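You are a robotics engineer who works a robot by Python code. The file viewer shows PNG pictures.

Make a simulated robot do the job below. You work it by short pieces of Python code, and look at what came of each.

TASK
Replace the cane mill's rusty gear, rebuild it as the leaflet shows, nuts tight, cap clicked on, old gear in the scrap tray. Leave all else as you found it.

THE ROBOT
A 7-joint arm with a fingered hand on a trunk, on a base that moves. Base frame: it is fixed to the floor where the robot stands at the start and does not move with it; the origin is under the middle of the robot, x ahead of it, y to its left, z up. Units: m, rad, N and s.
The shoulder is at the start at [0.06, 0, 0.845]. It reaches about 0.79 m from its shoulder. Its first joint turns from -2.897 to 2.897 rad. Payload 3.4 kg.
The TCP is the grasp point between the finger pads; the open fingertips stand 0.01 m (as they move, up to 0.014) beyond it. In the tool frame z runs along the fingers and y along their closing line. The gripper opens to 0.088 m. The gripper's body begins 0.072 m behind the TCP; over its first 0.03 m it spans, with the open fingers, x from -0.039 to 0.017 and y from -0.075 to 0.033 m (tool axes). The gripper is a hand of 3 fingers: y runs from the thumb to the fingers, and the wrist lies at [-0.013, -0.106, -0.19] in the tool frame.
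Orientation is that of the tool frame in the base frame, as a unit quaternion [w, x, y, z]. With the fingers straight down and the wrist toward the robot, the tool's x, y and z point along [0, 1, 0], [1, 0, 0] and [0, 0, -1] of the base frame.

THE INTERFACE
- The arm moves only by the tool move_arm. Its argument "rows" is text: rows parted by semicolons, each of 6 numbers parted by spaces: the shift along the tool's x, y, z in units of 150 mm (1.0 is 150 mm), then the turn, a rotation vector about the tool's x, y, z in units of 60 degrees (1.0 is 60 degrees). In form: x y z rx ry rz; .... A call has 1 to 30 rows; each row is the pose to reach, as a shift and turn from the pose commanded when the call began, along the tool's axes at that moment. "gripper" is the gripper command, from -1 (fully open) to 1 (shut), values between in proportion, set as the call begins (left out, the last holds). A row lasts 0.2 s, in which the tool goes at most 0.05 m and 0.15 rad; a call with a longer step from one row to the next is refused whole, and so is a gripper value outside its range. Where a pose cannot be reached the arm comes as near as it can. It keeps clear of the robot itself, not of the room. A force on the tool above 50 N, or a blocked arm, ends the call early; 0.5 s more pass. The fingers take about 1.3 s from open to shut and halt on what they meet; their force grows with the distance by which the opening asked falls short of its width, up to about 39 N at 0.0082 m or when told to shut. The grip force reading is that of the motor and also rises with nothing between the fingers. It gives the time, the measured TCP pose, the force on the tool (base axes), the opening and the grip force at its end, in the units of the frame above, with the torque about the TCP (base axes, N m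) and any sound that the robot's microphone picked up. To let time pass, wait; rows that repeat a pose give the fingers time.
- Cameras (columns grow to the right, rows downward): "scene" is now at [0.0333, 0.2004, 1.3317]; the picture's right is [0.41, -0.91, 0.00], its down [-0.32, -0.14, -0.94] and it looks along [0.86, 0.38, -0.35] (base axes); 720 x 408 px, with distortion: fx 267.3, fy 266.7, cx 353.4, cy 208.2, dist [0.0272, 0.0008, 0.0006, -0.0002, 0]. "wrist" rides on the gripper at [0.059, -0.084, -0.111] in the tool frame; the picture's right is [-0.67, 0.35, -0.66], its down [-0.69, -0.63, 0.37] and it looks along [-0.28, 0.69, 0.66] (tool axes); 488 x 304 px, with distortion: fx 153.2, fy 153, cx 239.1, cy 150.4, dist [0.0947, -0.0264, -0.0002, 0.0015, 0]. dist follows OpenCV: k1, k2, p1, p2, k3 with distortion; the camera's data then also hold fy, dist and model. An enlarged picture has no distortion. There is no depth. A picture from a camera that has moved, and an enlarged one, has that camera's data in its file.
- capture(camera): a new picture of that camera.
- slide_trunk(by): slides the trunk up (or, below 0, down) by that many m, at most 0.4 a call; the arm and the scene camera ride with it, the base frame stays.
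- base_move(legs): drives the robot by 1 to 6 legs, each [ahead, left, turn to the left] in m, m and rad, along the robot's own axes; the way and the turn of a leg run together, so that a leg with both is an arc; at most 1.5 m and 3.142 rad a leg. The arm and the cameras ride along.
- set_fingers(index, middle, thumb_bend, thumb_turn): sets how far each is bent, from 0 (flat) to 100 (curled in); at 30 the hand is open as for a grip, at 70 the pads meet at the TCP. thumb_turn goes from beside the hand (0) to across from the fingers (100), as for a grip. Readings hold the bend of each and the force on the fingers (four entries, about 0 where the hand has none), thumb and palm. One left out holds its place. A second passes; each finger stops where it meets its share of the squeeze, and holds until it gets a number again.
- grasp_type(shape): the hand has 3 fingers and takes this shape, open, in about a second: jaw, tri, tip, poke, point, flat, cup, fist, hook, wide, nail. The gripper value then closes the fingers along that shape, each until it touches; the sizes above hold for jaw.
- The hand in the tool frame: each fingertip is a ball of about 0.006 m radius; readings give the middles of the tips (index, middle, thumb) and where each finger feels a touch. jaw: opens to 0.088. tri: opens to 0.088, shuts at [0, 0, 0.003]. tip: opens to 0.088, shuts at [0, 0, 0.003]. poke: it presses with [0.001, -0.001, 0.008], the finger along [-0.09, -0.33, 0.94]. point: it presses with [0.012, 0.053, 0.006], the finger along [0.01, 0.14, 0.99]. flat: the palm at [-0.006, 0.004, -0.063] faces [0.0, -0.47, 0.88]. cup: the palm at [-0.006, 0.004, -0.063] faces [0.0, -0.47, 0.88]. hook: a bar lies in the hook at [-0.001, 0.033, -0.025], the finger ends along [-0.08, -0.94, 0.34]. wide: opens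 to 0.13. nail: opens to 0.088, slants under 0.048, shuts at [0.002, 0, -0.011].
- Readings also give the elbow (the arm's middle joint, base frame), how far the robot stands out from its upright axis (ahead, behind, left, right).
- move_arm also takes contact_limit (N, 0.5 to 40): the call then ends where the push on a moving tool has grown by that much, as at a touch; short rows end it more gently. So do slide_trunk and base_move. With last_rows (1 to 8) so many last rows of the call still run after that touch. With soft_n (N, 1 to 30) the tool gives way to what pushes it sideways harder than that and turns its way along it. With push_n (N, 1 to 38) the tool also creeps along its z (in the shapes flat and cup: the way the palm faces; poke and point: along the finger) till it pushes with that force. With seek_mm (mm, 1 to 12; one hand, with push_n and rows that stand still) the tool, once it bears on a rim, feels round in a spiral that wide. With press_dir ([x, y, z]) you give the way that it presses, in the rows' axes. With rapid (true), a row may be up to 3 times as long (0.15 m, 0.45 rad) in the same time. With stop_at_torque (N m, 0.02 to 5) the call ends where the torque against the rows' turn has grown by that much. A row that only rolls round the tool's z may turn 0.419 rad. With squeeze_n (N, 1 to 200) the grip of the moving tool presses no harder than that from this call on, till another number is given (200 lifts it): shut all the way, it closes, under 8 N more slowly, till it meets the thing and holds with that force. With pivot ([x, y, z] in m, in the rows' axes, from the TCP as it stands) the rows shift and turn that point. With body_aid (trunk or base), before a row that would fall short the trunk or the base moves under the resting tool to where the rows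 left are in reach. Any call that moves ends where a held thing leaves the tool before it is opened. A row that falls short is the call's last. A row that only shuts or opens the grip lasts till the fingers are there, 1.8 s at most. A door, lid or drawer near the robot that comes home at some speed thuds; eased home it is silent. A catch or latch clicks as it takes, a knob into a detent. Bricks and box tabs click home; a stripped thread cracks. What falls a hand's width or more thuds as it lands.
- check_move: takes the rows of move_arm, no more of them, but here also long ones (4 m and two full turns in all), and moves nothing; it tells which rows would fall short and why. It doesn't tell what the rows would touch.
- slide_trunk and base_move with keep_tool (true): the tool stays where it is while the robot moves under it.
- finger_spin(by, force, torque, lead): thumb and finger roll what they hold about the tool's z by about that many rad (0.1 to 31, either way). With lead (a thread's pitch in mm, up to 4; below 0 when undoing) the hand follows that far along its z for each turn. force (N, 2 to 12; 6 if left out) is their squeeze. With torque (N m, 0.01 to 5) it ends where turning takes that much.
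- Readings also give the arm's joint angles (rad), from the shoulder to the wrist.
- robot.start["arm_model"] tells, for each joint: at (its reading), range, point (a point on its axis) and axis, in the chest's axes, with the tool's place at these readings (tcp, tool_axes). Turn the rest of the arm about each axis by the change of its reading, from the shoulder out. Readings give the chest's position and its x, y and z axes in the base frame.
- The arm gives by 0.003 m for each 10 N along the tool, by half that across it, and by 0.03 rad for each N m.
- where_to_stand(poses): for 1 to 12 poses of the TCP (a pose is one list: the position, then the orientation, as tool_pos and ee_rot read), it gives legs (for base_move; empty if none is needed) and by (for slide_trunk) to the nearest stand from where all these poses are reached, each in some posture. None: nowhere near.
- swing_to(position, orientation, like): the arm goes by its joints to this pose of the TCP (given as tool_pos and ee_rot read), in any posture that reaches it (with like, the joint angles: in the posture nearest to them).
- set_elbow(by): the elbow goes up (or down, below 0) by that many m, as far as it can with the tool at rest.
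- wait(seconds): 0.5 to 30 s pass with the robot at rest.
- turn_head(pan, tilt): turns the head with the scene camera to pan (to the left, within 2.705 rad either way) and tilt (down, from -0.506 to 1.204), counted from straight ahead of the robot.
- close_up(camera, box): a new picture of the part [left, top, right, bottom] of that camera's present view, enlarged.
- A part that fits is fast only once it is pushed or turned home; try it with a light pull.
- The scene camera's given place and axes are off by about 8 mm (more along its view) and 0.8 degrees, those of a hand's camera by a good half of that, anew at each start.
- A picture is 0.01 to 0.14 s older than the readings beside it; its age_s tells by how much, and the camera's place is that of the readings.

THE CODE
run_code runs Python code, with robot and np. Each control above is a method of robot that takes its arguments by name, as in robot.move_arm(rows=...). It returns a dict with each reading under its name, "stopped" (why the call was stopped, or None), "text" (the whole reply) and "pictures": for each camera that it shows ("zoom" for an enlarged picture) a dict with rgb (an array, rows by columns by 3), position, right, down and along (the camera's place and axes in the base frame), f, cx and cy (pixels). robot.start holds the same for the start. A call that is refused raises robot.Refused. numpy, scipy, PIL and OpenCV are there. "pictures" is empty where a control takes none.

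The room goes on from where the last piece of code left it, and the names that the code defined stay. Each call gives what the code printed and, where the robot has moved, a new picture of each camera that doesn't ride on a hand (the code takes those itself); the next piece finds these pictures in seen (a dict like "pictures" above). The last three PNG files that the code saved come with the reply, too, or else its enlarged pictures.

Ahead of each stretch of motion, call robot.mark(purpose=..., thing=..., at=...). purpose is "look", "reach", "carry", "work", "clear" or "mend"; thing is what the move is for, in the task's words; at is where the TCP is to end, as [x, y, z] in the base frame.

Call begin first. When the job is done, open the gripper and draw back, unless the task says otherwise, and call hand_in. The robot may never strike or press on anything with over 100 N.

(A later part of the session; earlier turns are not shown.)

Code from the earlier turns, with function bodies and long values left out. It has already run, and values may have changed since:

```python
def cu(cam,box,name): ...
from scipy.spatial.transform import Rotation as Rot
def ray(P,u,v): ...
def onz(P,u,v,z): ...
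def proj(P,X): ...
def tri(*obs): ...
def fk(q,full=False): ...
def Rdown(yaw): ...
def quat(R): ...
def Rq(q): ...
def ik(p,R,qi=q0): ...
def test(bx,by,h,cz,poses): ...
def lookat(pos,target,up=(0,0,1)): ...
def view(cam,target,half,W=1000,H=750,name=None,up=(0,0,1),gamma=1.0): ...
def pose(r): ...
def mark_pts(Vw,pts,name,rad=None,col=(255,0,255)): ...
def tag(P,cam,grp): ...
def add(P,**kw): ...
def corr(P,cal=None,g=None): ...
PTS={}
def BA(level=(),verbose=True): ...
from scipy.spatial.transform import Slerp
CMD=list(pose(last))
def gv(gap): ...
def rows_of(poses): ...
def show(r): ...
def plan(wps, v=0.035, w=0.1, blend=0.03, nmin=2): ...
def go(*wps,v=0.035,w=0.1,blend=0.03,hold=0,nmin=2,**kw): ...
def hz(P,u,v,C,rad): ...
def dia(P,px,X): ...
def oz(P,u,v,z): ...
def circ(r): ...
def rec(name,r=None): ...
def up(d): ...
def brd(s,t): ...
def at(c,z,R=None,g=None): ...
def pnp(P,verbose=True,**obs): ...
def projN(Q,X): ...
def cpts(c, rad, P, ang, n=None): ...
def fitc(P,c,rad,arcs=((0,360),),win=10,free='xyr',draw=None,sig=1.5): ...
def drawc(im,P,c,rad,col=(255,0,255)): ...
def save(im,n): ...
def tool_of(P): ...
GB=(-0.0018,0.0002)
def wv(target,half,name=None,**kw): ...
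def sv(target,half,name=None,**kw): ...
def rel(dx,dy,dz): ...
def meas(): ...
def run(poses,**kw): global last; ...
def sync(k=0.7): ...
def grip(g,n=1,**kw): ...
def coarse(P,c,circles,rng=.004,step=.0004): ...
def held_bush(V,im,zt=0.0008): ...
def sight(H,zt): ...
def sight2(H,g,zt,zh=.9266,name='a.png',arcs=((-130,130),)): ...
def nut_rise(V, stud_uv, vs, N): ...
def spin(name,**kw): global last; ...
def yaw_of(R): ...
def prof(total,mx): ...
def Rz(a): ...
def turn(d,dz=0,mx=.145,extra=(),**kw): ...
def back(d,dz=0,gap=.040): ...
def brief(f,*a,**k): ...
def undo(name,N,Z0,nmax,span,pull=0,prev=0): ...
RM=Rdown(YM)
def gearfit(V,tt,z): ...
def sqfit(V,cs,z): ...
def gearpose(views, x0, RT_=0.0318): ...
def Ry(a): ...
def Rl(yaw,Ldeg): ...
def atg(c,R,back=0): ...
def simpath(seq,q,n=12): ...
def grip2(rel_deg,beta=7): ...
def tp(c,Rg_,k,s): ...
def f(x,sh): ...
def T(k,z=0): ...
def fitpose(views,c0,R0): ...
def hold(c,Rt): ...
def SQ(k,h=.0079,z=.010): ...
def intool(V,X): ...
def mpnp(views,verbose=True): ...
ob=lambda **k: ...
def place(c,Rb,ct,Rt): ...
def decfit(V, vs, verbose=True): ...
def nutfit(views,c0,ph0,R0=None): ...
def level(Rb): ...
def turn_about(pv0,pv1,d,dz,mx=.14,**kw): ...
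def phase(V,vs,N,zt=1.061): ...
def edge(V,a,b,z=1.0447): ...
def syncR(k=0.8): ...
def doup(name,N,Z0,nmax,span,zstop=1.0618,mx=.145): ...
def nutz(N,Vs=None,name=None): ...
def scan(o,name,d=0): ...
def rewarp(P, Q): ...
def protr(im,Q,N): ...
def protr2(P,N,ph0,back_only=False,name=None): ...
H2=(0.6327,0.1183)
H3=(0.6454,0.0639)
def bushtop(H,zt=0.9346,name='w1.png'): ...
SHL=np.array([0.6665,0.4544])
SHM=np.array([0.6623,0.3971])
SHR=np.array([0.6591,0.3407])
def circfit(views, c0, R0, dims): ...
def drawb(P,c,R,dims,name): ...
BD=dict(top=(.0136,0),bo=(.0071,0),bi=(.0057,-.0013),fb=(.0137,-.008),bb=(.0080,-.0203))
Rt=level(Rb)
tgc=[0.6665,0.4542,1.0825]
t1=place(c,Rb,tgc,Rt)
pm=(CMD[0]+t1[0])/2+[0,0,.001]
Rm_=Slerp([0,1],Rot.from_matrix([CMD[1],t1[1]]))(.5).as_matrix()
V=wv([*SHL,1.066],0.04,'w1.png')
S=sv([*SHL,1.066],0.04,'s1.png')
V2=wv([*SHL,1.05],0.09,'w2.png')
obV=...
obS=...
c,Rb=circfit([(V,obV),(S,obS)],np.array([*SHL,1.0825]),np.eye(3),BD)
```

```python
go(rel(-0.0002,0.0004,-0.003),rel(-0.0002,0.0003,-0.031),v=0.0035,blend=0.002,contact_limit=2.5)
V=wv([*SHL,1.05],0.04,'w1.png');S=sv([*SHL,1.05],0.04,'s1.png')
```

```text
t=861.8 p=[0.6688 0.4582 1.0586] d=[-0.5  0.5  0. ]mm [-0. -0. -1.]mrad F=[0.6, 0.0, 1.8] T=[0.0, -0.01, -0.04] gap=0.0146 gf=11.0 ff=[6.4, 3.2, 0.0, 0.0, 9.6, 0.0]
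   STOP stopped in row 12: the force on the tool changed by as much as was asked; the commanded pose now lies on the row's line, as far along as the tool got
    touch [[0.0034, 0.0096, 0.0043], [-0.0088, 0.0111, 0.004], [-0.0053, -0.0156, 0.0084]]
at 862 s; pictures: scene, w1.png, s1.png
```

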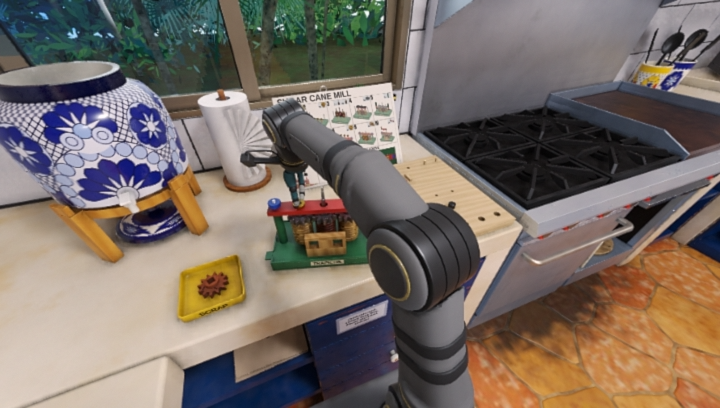

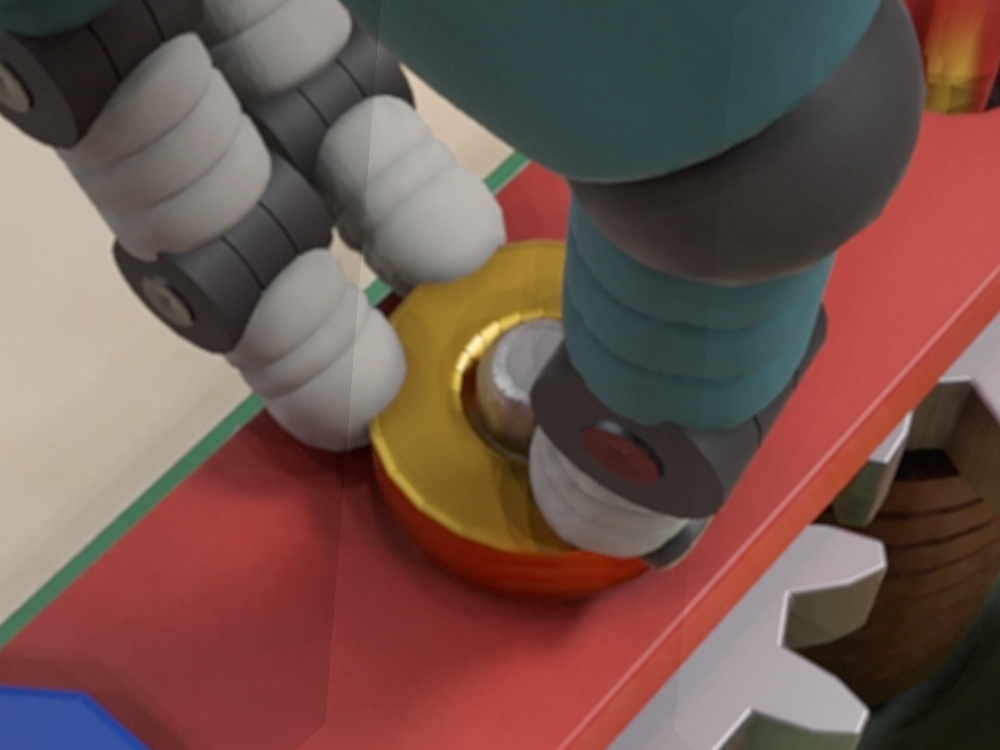

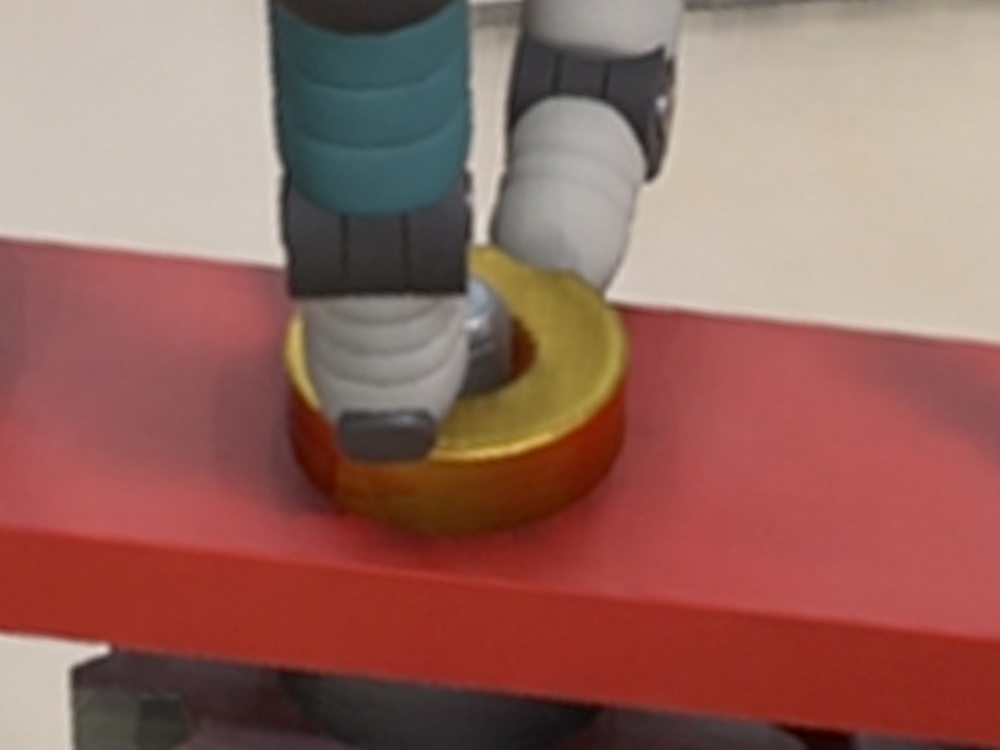

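```python
robot.mark(purpose='clear',thing='left bush',at=[*CMD[0][:2],1.12])
p0,R0=CMD[0].copy(),CMD[1]
run([(p0+[0,0,.0003],R0)]*3,gripper=gv(0.038))
tg=at(H2,0.962,RM,GB)
robot.mark(purpose='reach',thing='second brass bush',at=[tg[0][0],tg[0][1],0.935])
go((p0+[0,0,0.075],R0),(np.array([0.645,0.30,1.135]),RM),(tg[0]+[0,0.02,.12],RM),tg,v=0.04,blend=0.035)
V,c=bushtop(H2);print(c,tool_of(V)[0],CMD[0])
S=sv([*SHL,1.05],0.06,'s1.png')
```

```text
t=863.6 p=[0.6696 0.4586 1.0586] d=[ 0.4  0.9 -0.3]mm [-1.  1.  0.]mrad F=[0.2, -0.26, -0.22] T=[0.02, -0.03, -0.01] gap=0.0386 gf=0.1 ff=[0.0, 0.0, 0.0, 0.0, 0.0, 0.0]
t=868.4 p=[0.6328 0.1185 0.9609] d=[ 0.2 -1.6 -1.1]mm [ 1. -4.  6.]mrad F=[0.2, -0.1, -1.0] T=[0.02, 0.03, -0.01] gap=0.0386 gf=0.2 ff=[0.1, 0.1, 0.0, 0.0, 0.0, 0.0]
[0.6313 0.1169 0.9346] [0.6322 0.1179 0.9605] [0.6326 0.1201 0.962 ]
at 868 s; pictures: scene, w1.png, s1.png
```

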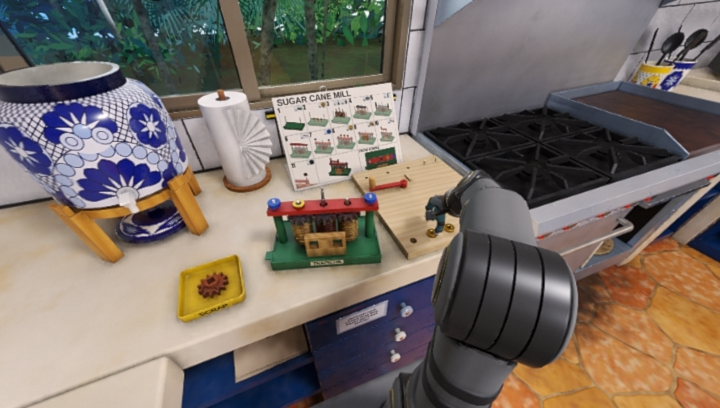

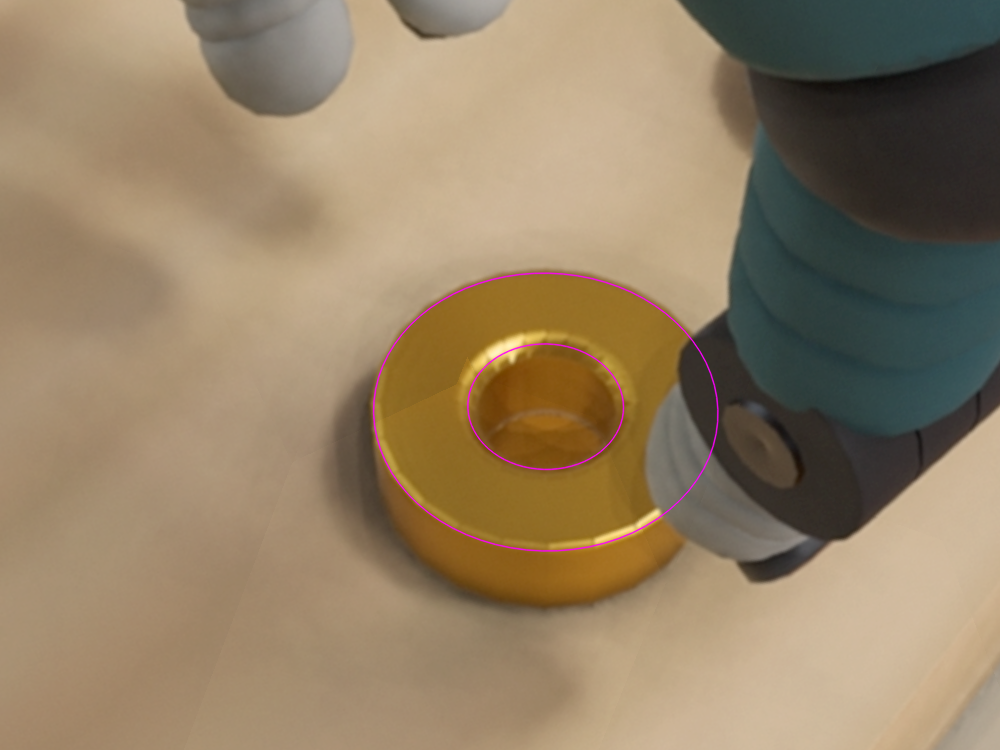

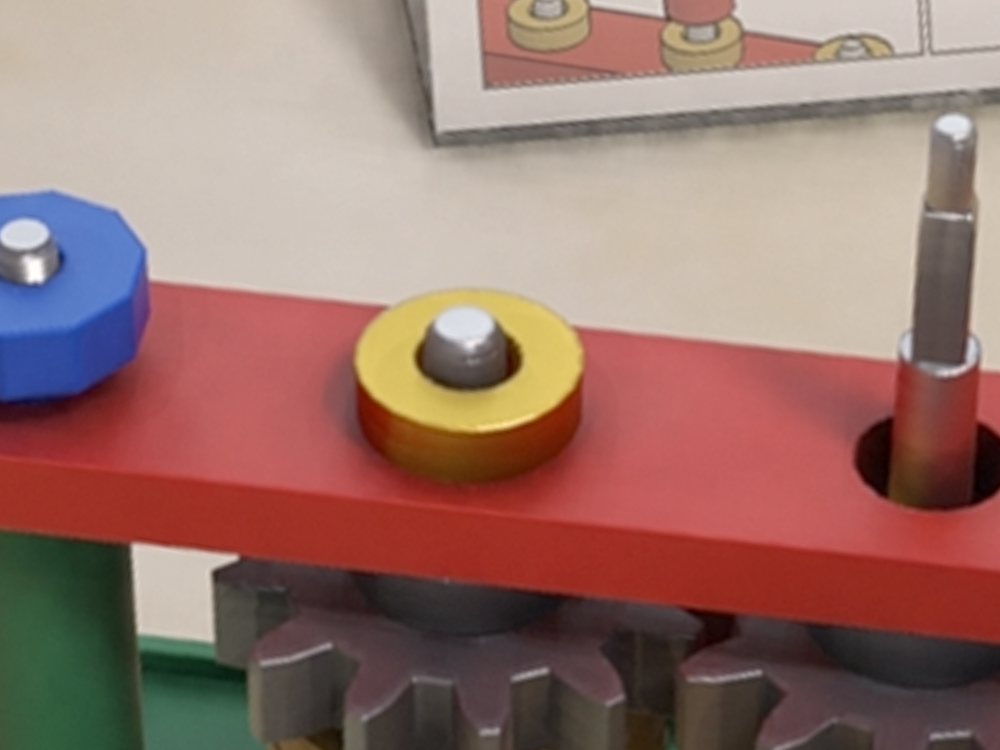

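```python
syncR(.7)
dxy=c[:2]-tool_of(V)[0][:2]
cb=0.6*(CMD[0][:2]+dxy)+0.4*np.array(H2);print(cb)
tg=at(cb,0.9335,RM,GB)
go((tg[0]+[0,0,.008],RM),tg,v=0.006,blend=0.002,contact_limit=2)
print(CMD[0])
r=grip(1,1,squeeze_n=9)
V=wv(CMD[0],0.04,'w0.png')
```

```text
sync [ 1.3 -2.3  3.9] [0.6328 0.119  0.9612]
[0.6322 0.1181]
t=870.6 p=[0.6328 0.1209 0.9352] d=[ 0.7  0.9 -0. ]mm [ 1. -3. -3.]mrad F=[0.0, 0.3, 0.7] T=[0.03, 0.06, -0.02] gap=0.039 gf=0.1 ff=[0.0, 0.1, 0.0, 0.1, 0.9, 0.1]
   STOP stopped in row 7: the force on the tool changed by as much as was asked; the commanded pose now lies on the row's line, as far along as the tool got
    touch [None, None, [0.0031, -0.029, 0.01]]
[0.6321 0.1199 0.9352]
t=872.3 p=[0.6314 0.1214 0.9352] d=[-0.7  1.5 -0. ]mm [ 0. -3. -4.]mrad F=[0.01, 0.36, 1.2] T=[0.01, -0.05, -0.01] gap=0.0234 gf=7.1 ff=[4.6, 2.3, 0.0, 0.0, 5.3, 0.0]
    touch [[0.003, 0.013, 0.0049], [-0.009, 0.0129, 0.003], [-0.0004, -0.0122, 0.0021]]
at 872 s; pictures: scene, w0.png
```

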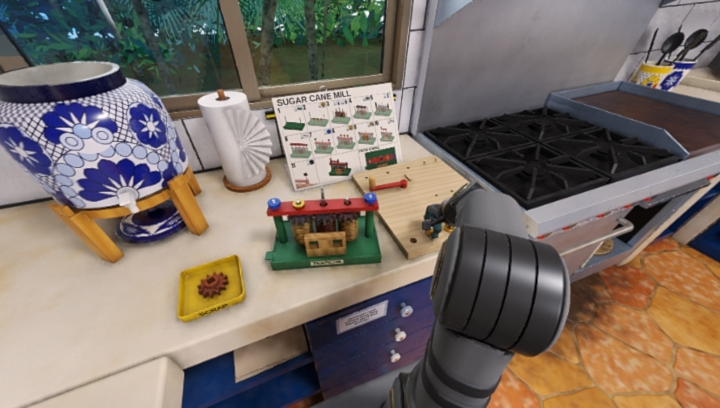

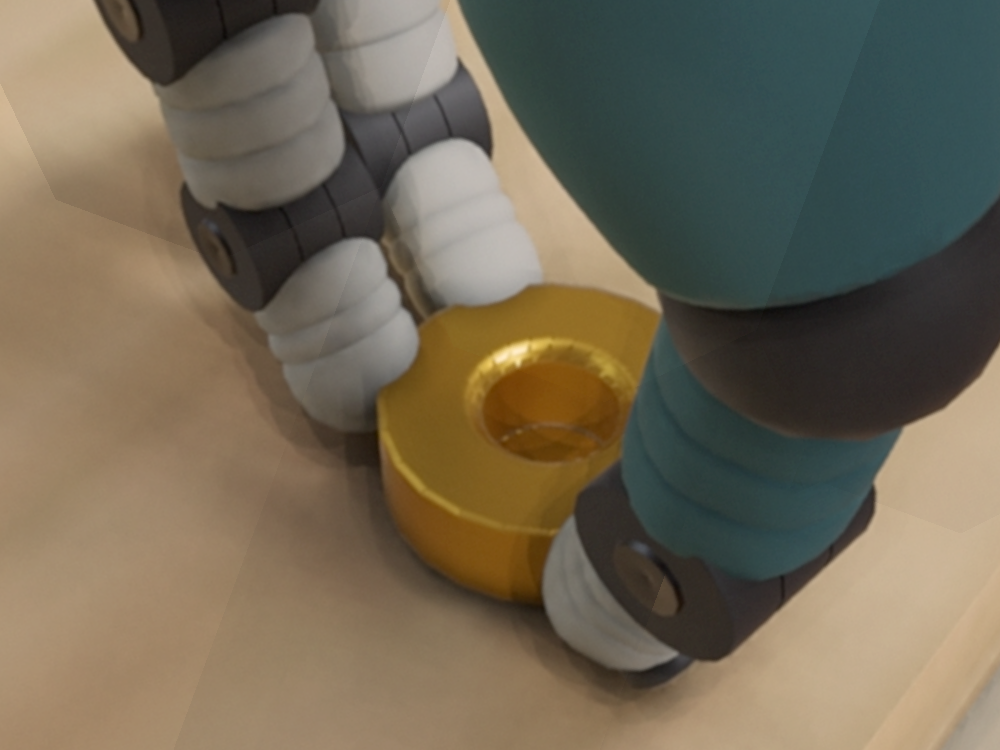

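```python
tg=at(SHM,1.123,RM,GB)
robot.mark(purpose='carry',thing='second brass bush to the middle shaft',at=[tg[0][0],tg[0][1],1.055])
r=go(up(0.018),v=0.012,contact_limit=8)
if not r['stopped'] and r['finger_gap']>0.0195:
    go(up(0.05),(np.array([0.64,0.19,1.135]),RM),(tg[0]+[0,-0.01,.03],RM),tg,v=0.04,blend=0.04)
    V=wv([*SHM,1.103],0.04,'w1.png');S=sv([*SHM,1.103],0.04,'s1.png');V2=wv([*SHM,1.06],0.11,'w2.png')
else: V=wv(CMD[0],0.04,'w0.png')
```

```text
t=873.6 p=[0.6322 0.12   0.9536] d=[0.1 0.  0.4]mm [ 2. -4. -3.]mrad F=[0.9, 0.1, -0.3] T=[0.02, 0.01, 0.0] gap=0.0232 gf=6.3 ff=[3.2, 2.0, 0.1, 0.0, 5.3, 0.1]
    touch [[0.0026, 0.0112, 0.003], [-0.0086, 0.0127, 0.0032], [0.0002, -0.0134, 0.0018]]
t=877.6 p=[0.6639 0.4001 1.1234] d=[1.6 1.2 0.4]mm [ 1.  3. -4.]mrad F=[-0.4, 0.9, -0.8] T=[-0.02, -0.02, 0.01] gap=0.0199 gf=6.2 ff=[3.0, 2.5, 0.0, 0.0, 5.6, 0.0]
    touch [[0.0026, 0.0096, 0.0029], [-0.0087, 0.0133, 0.0024], [-0.0008, -0.0131, 0.0029]]
at 878 s; pictures: scene, w1.png, s1.png, w2.png
```

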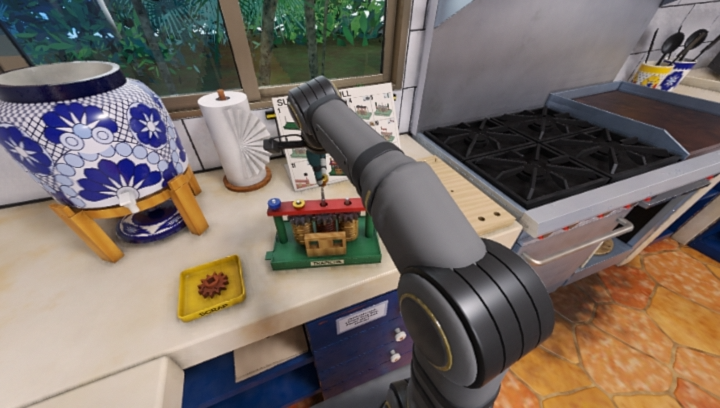

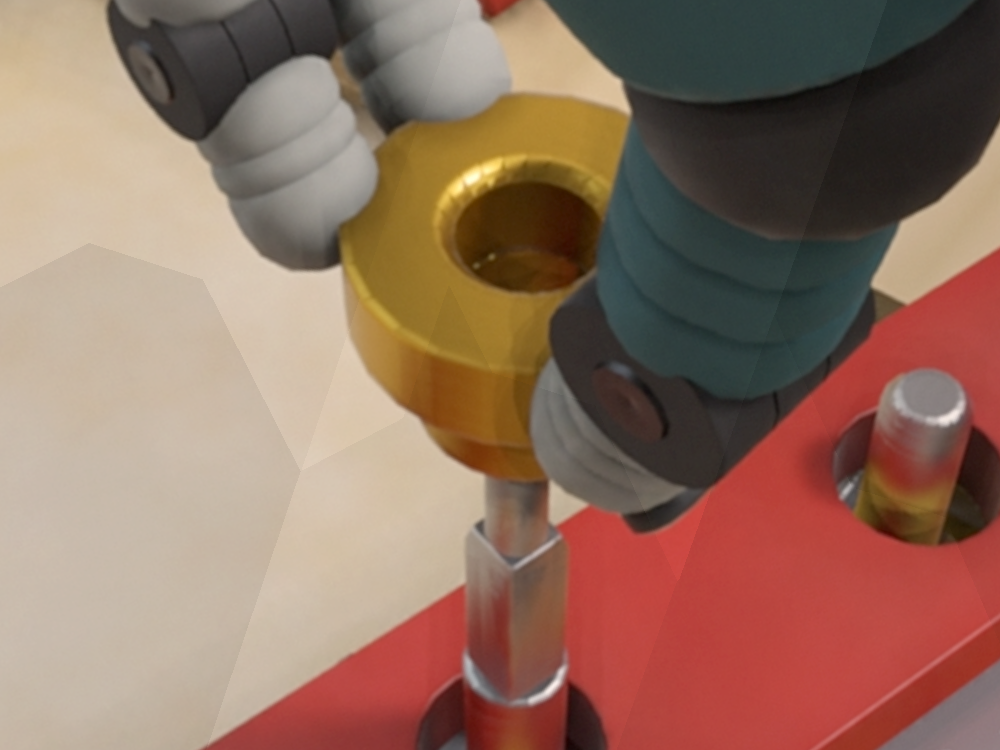

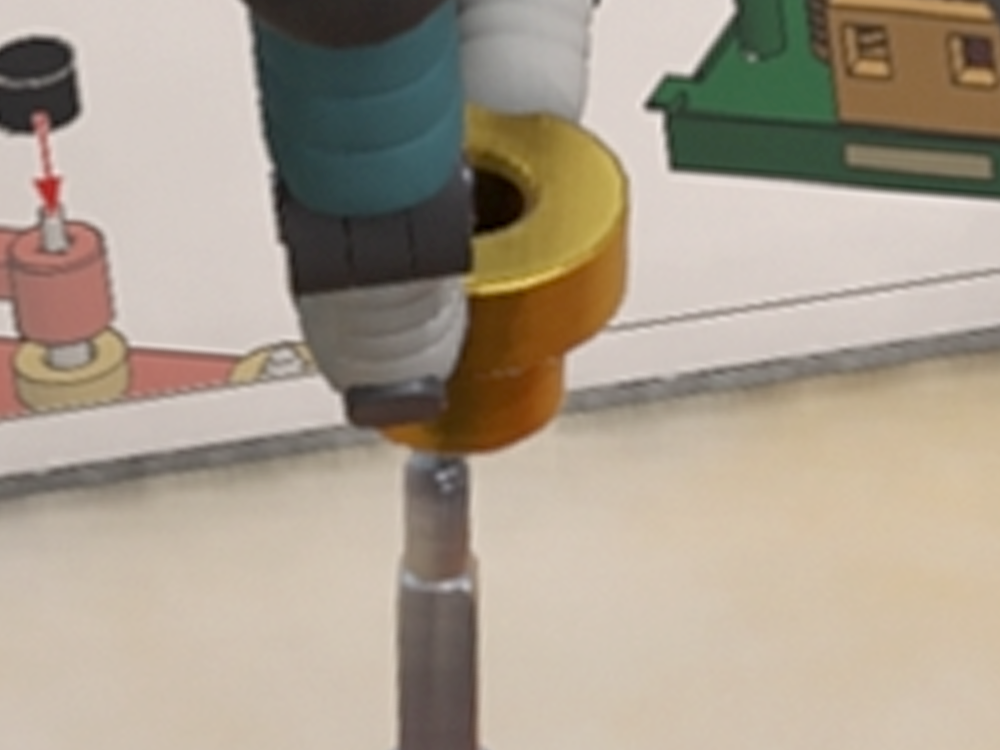

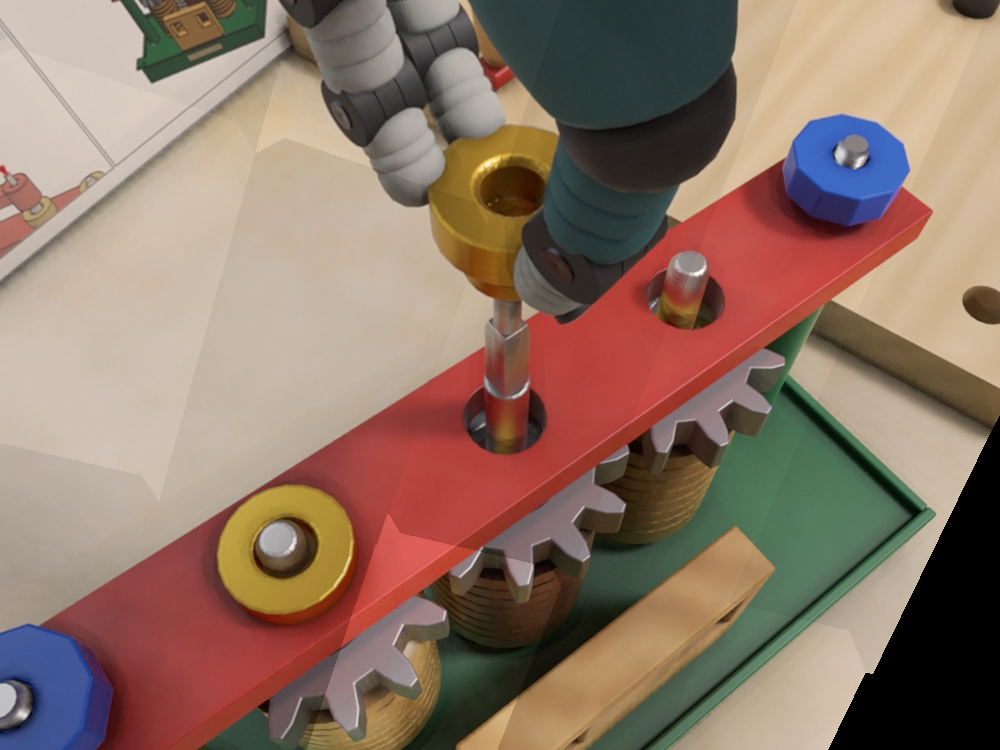

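```python
PTS['shL']=np.array([0.6665,0.4546,1.0582]);PTS['shR']=np.array([0.6593,0.3405,1.0582])
mpnp([(V2,dict(shL=(279,539),shR=(689,263),studR=(854,145),brFR=(932,212),rimFR=(934,513),fpBR=(736,527),fpFR=(773,568),studL=(3,697))),(V,dict(shR=(929,393)))])
obV=dict(top=[(400,127),(520,93),(580,99),(625,113),(345,232),(348,275),(385,325),(440,357),(510,371)],bo=[(435,222),(460,178),(520,155),(570,162),(605,182),(450,262)],bi=[(455,240),(480,198),(530,182),(580,197),(480,280),(535,292),(580,278)],fb=[(355,345),(390,398),(450,433),(520,447)],bb=[(435,443),(470,468),(525,481)])
obS=dict(top=[(475,105),(570,122),(610,150),(627,185),(615,235),(580,265),(530,288),(480,296)],bo=[(480,151),(520,163),(543,195),(520,225)],bi=[(480,168),(512,180),(524,203),(505,227),(478,235)],fb=[(624,290),(605,325),(560,356),(510,374),(470,379)],bb=[(555,415),(530,436),(490,450),(440,452),(395,440)])
c,Rb=circfit([(V,obV),(S,obS)],np.array([*SHM,1.123]),np.eye(3),BD)
print('bottom',c+Rb@[0,0,-.02],intool(V,c))
print('pin axis S',proj(corr(S),[*SHM,1.0837]),proj(corr(S),[*SHM,1.065]),'V',proj(corr(V),[*SHM,1.0837]),proj(corr(V),[*SHM,1.0615]), oz(V2,505,420,1.0447),oz(V2,686,297,1.0447))
```

```text
pnp [-0.5  0.   0.6 -1.6  0.8 -0.4] res [-0.7 -1.5  0.8  0.6  0.1  0.2 -0.1 -0.   0.3  0.4 -0.7 -1.7  1.1 -1.  -0.4  1.1 -0.4  1.9]
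centre [0.6635 0.3947 1.1209] normal [-0.0318 -0.0084  0.9995] tilt 1.9 rms 1.13
bottom [0.6641 0.3949 1.1009] [-0.0052  0.0001  0.0025]
pin axis S [434.4882 572.2683] [436.666  748.5913] V [513.3577 536.8731] [512.3771 665.9208] [0.6618 0.3974 1.0447] [0.6582 0.3396 1.0447]
at 878 s; pictures: none, as the robot has not moved
```

```python
Rt=level(Rb);ax=[0.6621,0.3970]
t1=place(c,Rb,[*ax,1.1185],Rt);t2=place(c,Rb,[*ax,1.051],Rt)
go(t1,t2,v=0.0045,w=0.03,blend=0.0015,contact_limit=2.5)
V=wv([*SHM,1.06],0.04,'w1.png');S=sv([*SHM,1.06],0.04,'s1.png')
```

```text
t=880.9 p=[0.6627 0.4007 1.0841] d=[ 1.8 -0.5  0.1]mm [-2. -0. -2.]mrad F=[-0.6, -0.3, 0.1] T=[0.02, -0.04, 0.01] gap=0.0211 gf=7.0 ff=[3.8, 3.0, 0.0, 0.1, 6.6, 0.1]
   STOP stopped in row 14: the force on the tool changed by as much as was asked; the commanded pose now lies on the row's line, as far along as the tool got
    touch [[0.0028, 0.0105, 0.0032], [-0.0087, 0.013, 0.0037], [-0.0006, -0.0132, 0.002]]
at 881 s; pictures: scene, w1.png, s1.png
```

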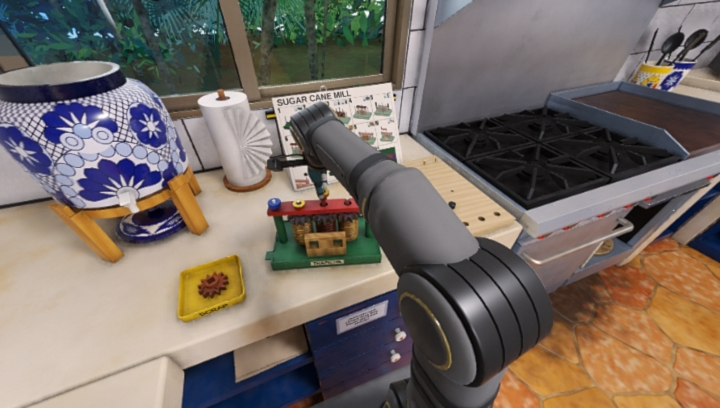

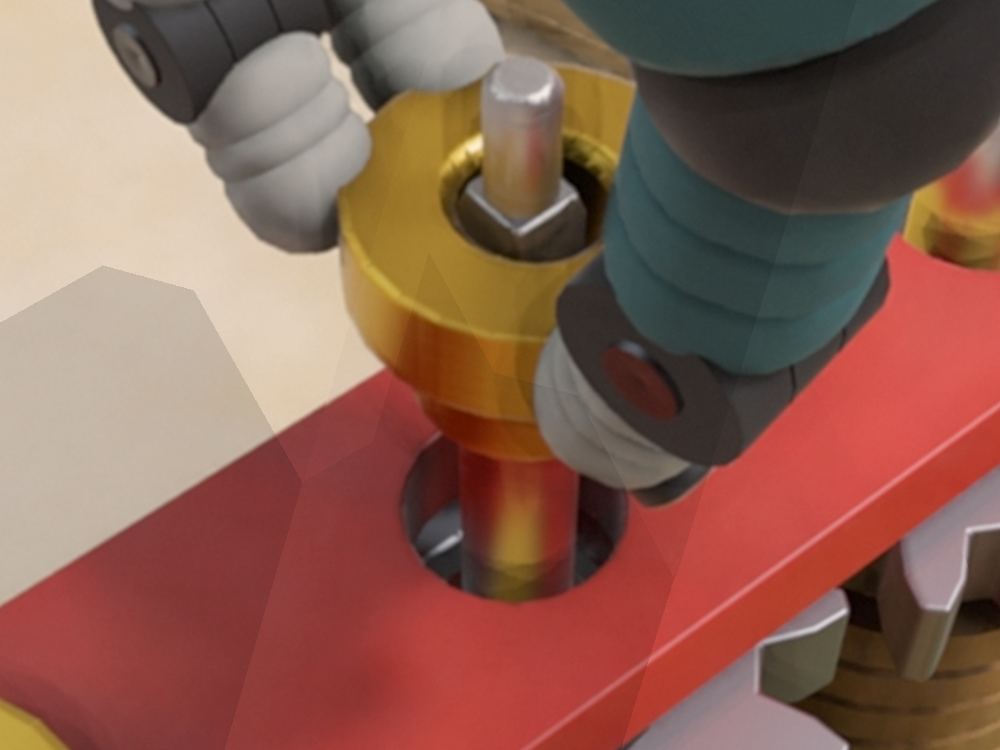

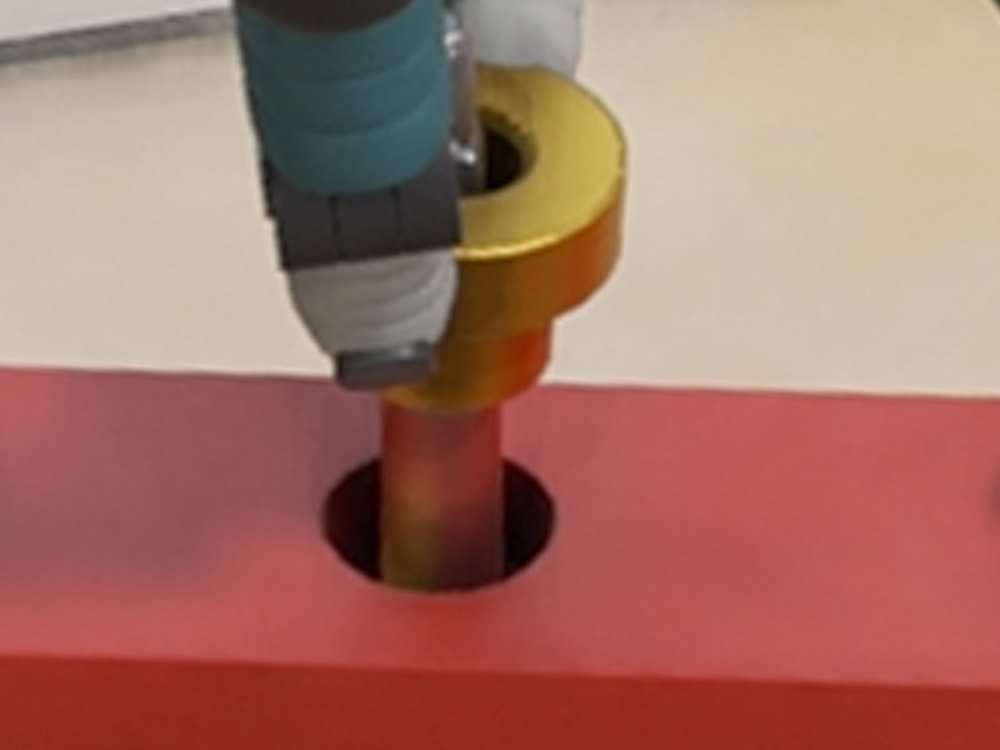

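```python
go(rel(-0.0004,0.0006,-0.0005),rel(-0.0004,0.0007,-0.033),v=0.004,blend=0.001,contact_limit=3)
V=wv([*SHM,1.06],0.04,'w1.png');S=sv([*SHM,1.06],0.04,'s1.png')
```

```text
t=883.7 p=[0.6617 0.4026 1.0546] d=[1.2 0.7 0. ]mm [-1.  0. -3.]mrad F=[1.3, -1.0, 0.7] T=[-0.01, -0.01, -0.05] gap=0.021 gf=8.0 ff=[3.9, 4.4, 0.0, 0.0, 6.6, 0.0]
   STOP stopped in row 11: the force on the tool changed by as much as was asked; the commanded pose now lies on the row's line, as far along as the tool got
    touch [[0.003, 0.0101, 0.003], [-0.0085, 0.0131, 0.0029], [-0.0008, -0.0129, 0.0015]]
at 884 s; pictures: scene, w1.png, s1.png
```

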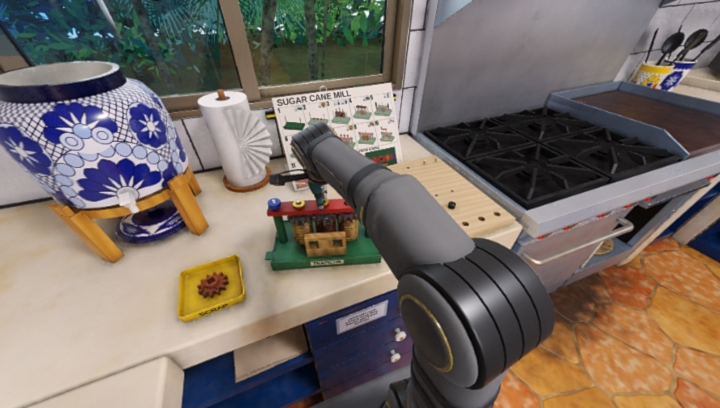

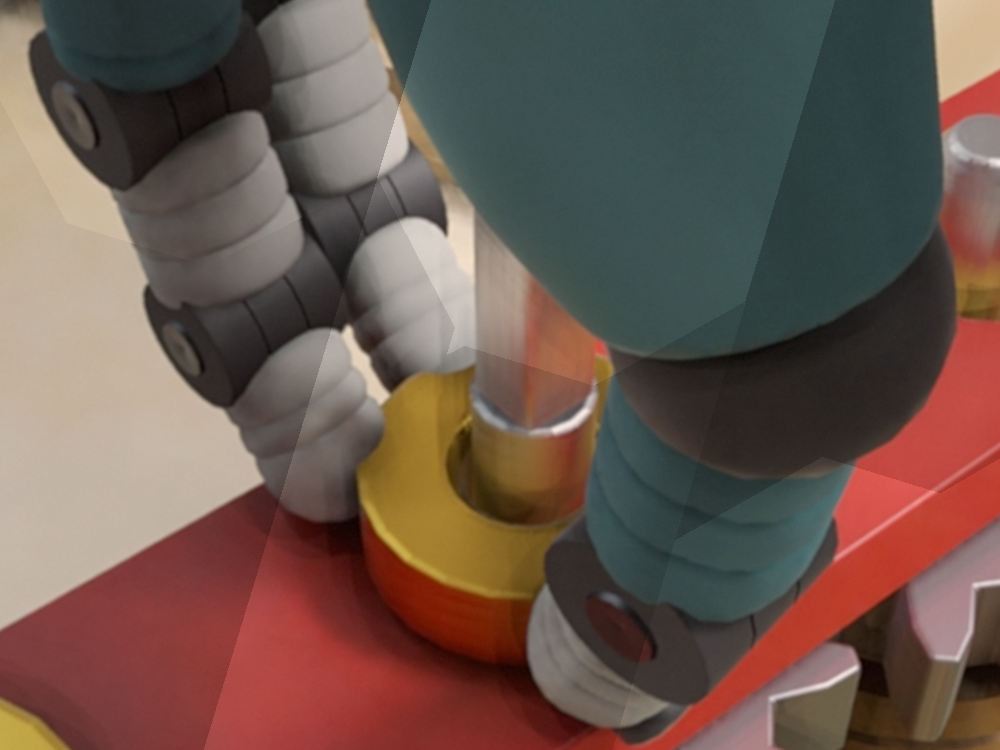

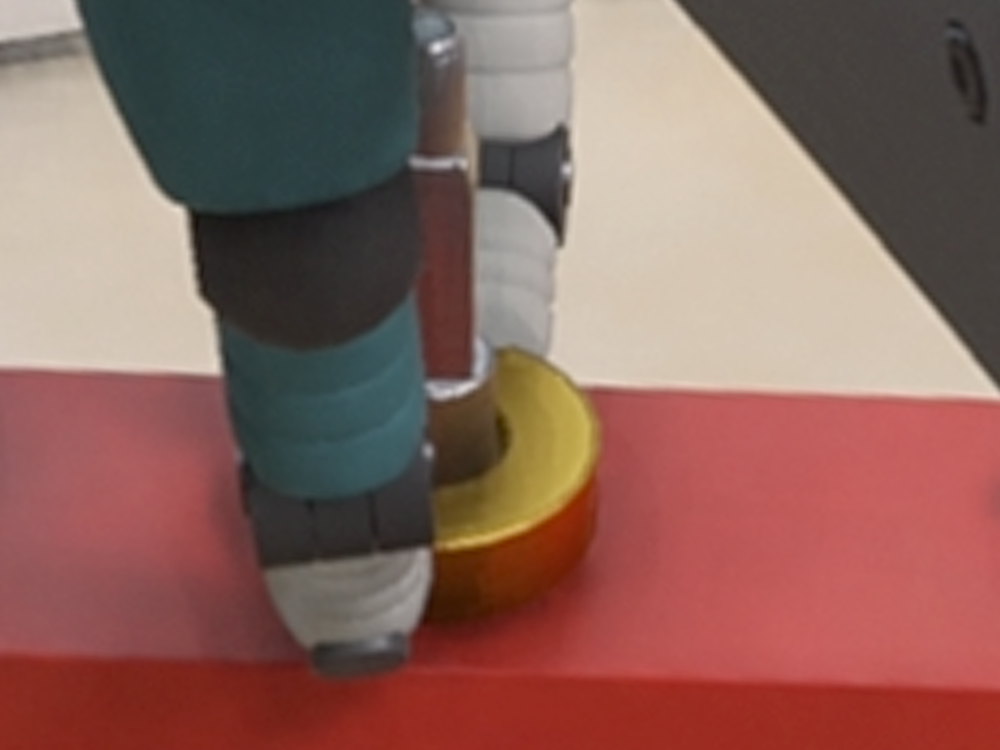

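```python
robot.mark(purpose='clear',thing='middle bush',at=[*CMD[0][:2],1.125])
p0,R0=CMD[0].copy(),CMD[1]
run([(p0+[0,0,.0005],R0)]*3,gripper=gv(0.038))
tg=at(H3,0.962,RM,GB)
robot.mark(purpose='reach',thing='third brass bush',at=[tg[0][0],tg[0][1],0.935])
go((p0+[0,0,0.085],R0),(np.array([0.652,0.25,1.125]),RM),(tg[0]+[0,0.02,.10],RM),tg,v=0.04,blend=0.025)
V,c=bushtop(H3);print(c,tool_of(V)[0],CMD[0])
S=sv([*SHM,1.07],0.06,'s1.png')
```

```text
t=885.5 p=[0.6622 0.4027 1.0555] d=[1.7 0.9 0.4]mm [ 0. -0. -2.]mrad F=[0.2, -0.29, 0.02] T=[-0.01, 0.01, -0.03] gap=0.0369 gf=0.1 ff=[0.0, 0.0, 0.0, 0.1, 0.0, 0.0]
t=890.1 p=[0.6449 0.0658 0.9629] d=[-0.4  0.1  0.9]mm [-1.  1. -1.]mrad F=[-0.2, -0.3, -0.4] T=[0.02, -0.01, 0.0] gap=0.0372 gf=0.1 ff=[0.0, 0.0, 0.0, 0.1, 0.0, 0.0]
[0.6452 0.0641 0.9346] [0.6456 0.0659 0.9631] [0.6453 0.0657 0.962 ]
at 890 s; pictures: scene, w1.png, s1.png
```

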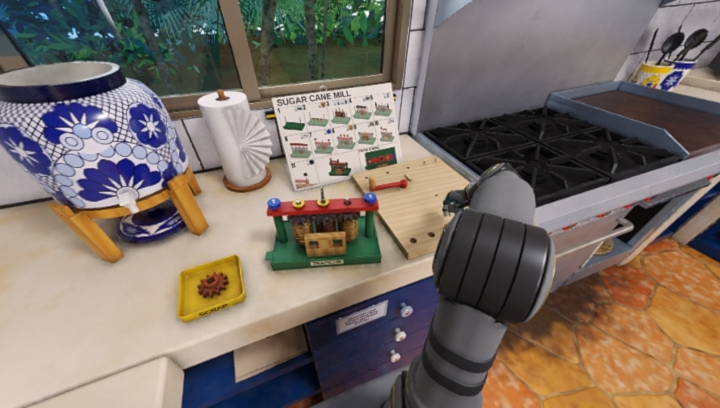

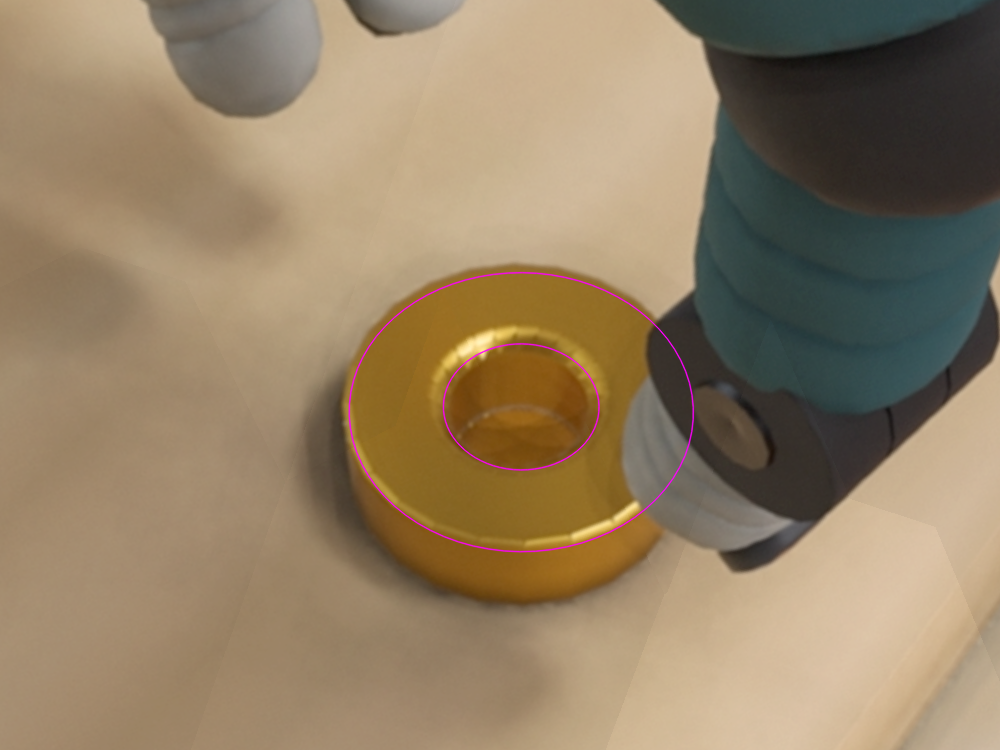

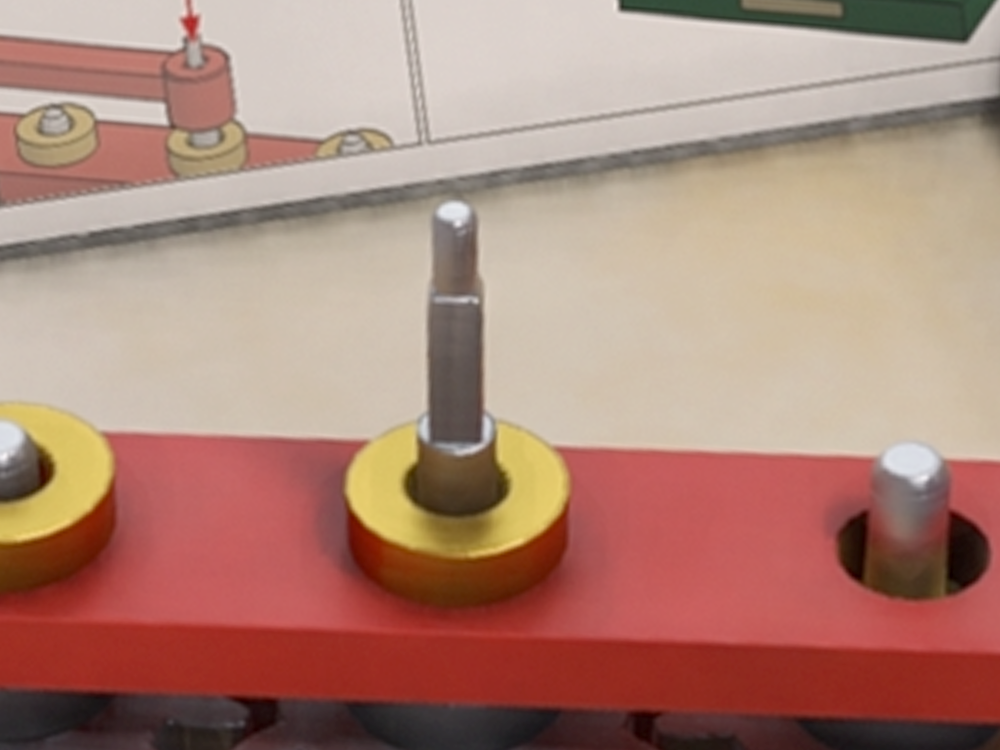

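```python
syncR(.6)
dxy=c[:2]+[.0005,0]-tool_of(V)[0][:2]
cb=0.6*(CMD[0][:2]+dxy)+0.4*np.array(H3);print(cb)
tg=at(cb,0.9335,RM,(-0.0012,0.0))
go((tg[0]+[0,0,.008],RM),tg,v=0.006,blend=0.002,contact_limit=2)
r=grip(1,1,squeeze_n=9)
tg=at(SHR,1.086,RM,(-0.003,0))
robot.mark(purpose='carry',thing='third brass bush to the right shaft',at=[tg[0][0],tg[0][1],1.055])
if r['gripper_force']>5 and 0.02<r['finger_gap']<0.027:
    r=go(up(0.018),v=0.012,contact_limit=8)
    if not r['stopped'] and r['finger_gap']>0.0195:
        go(up(0.05),(np.array([0.648,0.16,1.115]),RM),(tg[0]+[0,-0.005,.03],RM),tg,v=0.04,blend=0.03)
        V=wv([*SHR,1.066],0.04,'w1.png');S=sv([*SHR,1.066],0.04,'s1.png');V2=wv([*SHR,1.05],0.10,'w2.png')
    else: V=wv(CMD[0],0.04,'w0.png')
```

```text
sync [-0.7  0.8 -1.3] [0.6451 0.0658 0.9626]
[0.6453 0.0639]
t=892.5 p=[0.6458 0.0652 0.9353] d=[0.4 0.  0. ]mm [-2.  3. -2.]mrad F=[0.0, -0.5, 1.9] T=[-0.02, -0.01, 0.01] gap=0.0375 gf=0.0 ff=[0.0, 0.0, 0.1, 0.0, 0.7, 0.0]
   STOP stopped in row 7: the force on the tool changed by as much as was asked; the commanded pose now lies on the row's line, as far along as the tool got
    touch [None, None, [0.003, -0.0287, 0.0089]]
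t=893.4 p=[0.6458 0.0651 0.9357] d=[ 0.4 -0.   0.4]mm [-2.  3. -2.]mrad F=[-0.26, -0.02, 1.15] T=[0.0, 0.04, -0.01] gap=0.0226 gf=0.0 ff=[0.2, 1.9, 0.1, 0.0, 2.3, 0.1]
    touch [None, [-0.0073, 0.0122, 0.0053], [0.0009, -0.0166, 0.005]]
at 893 s; pictures: scene
```

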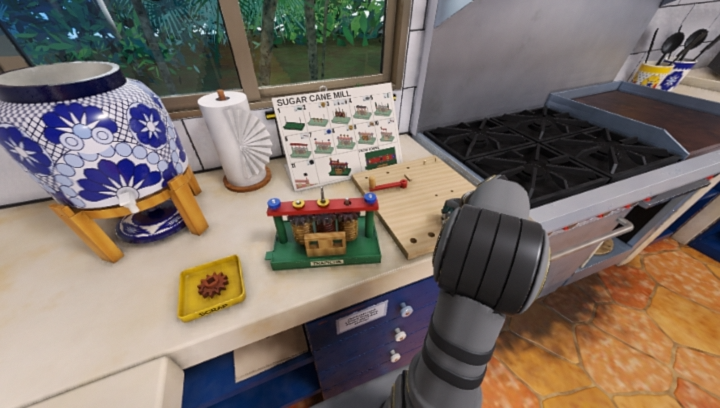

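```python
r=grip(1,2,squeeze_n=9)
V=wv(CMD[0],0.04,'w0.png')
if r['gripper_force']>5 and 0.02<r['finger_gap']<0.027:
    r=go(up(0.018),v=0.012,contact_limit=8)
    if not r['stopped'] and r['finger_gap']>0.0195:
        go(up(0.05),(np.array([0.648,0.16,1.115]),RM),(tg[0]+[0,-0.005,.03],RM),tg,v=0.04,blend=0.03)
        V=wv([*SHR,1.066],0.04,'w1.png');S=sv([*SHR,1.066],0.04,'s1.png');V2=wv([*SHR,1.05],0.10,'w2.png')
    else: V=wv(CMD[0],0.04,'w0.png')
```

```text
t=894.5 p=[0.6459 0.0651 0.9355] d=[0.5 0.  0.3]mm [-2.  2. -2.]mrad F=[0.0, -0.11, 1.1] T=[-0.02, 0.04, 0.02] gap=0.0195 gf=8.4 ff=[4.5, 3.6, 0.0, 0.1, 9.4, 0.0]
    touch [[0.0031, 0.0115, 0.0022], [-0.0091, 0.0119, 0.0031], [-0.0001, -0.0142, 0.0034]]
at 894 s; pictures: scene, w0.png
```

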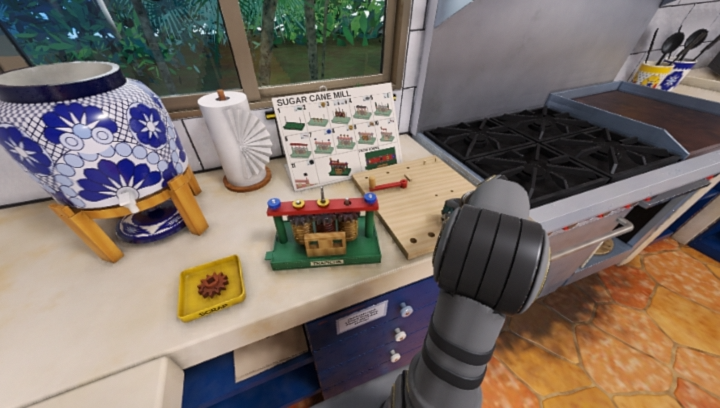

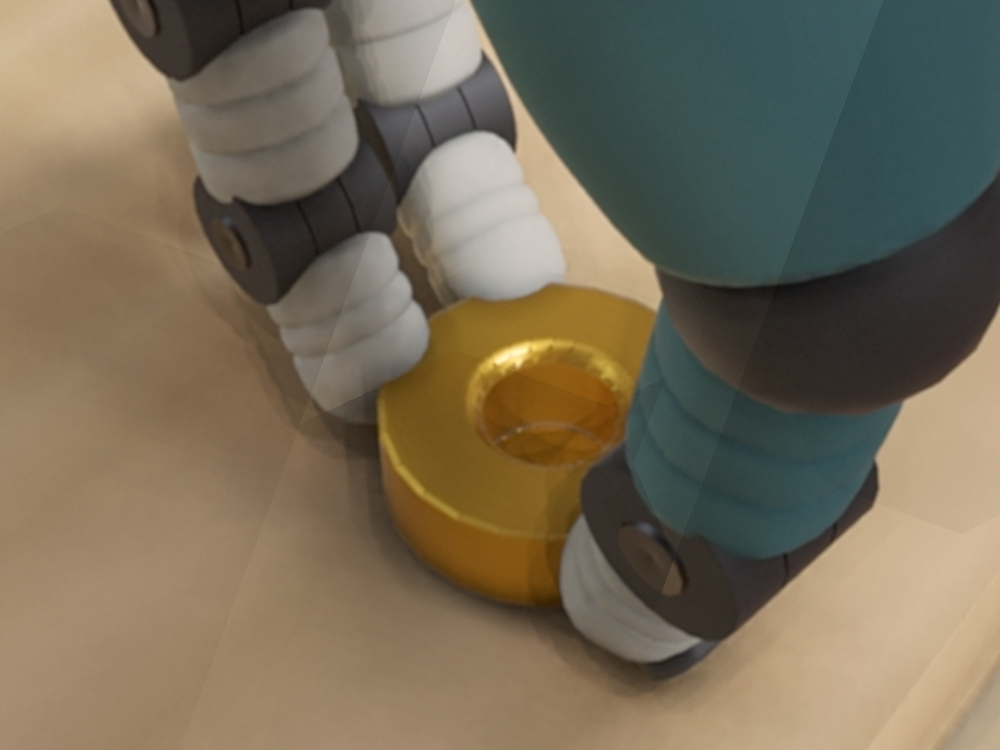

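```python
r=go(up(0.018),v=0.012,contact_limit=8)
ok=(not r['stopped']) and all(t is not None and t[2]<0.0065 for t in r['touch'])
if ok:
    go(up(0.05),(np.array([0.648,0.16,1.115]),RM),(tg[0]+[0,-0.005,.03],RM),tg,v=0.04,blend=0.03)
    V=wv([*SHR,1.066],0.04,'w1.png');S=sv([*SHR,1.066],0.04,'s1.png');V2=wv([*SHR,1.05],0.10,'w2.png')
else: V=wv(CMD[0],0.04,'w0.png')
```

```text
t=895.7 p=[0.6442 0.0658 0.9528] d=[-1.2  0.7 -0.4]mm [-2.  2. -1.]mrad F=[0.5, 0.7, -0.6] T=[0.01, 0.02, -0.03] gap=0.0195 gf=6.1 ff=[3.3, 2.8, 0.1, 0.1, 6.0, 0.0]
    touch [[0.0034, 0.0109, 0.0029], [-0.0079, 0.0122, 0.0032], [0.0001, -0.0141, 0.0034]]
t=899.0 p=[0.6597 0.3433 1.0867] d=[ 0.4 -0.4  0.7]mm [-1.  0. -1.]mrad F=[0.2, -0.4, -0.5] T=[-0.02, 0.0, -0.02] gap=0.0205 gf=8.4 ff=[3.8, 4.0, 0.0, 0.1, 7.7, 0.1]
    touch [[0.0035, 0.0109, 0.003], [-0.0077, 0.0124, 0.0033], [-0.0004, -0.0135, 0.003]]
at 899 s; pictures: scene, w1.png, s1.png, w2.png
```

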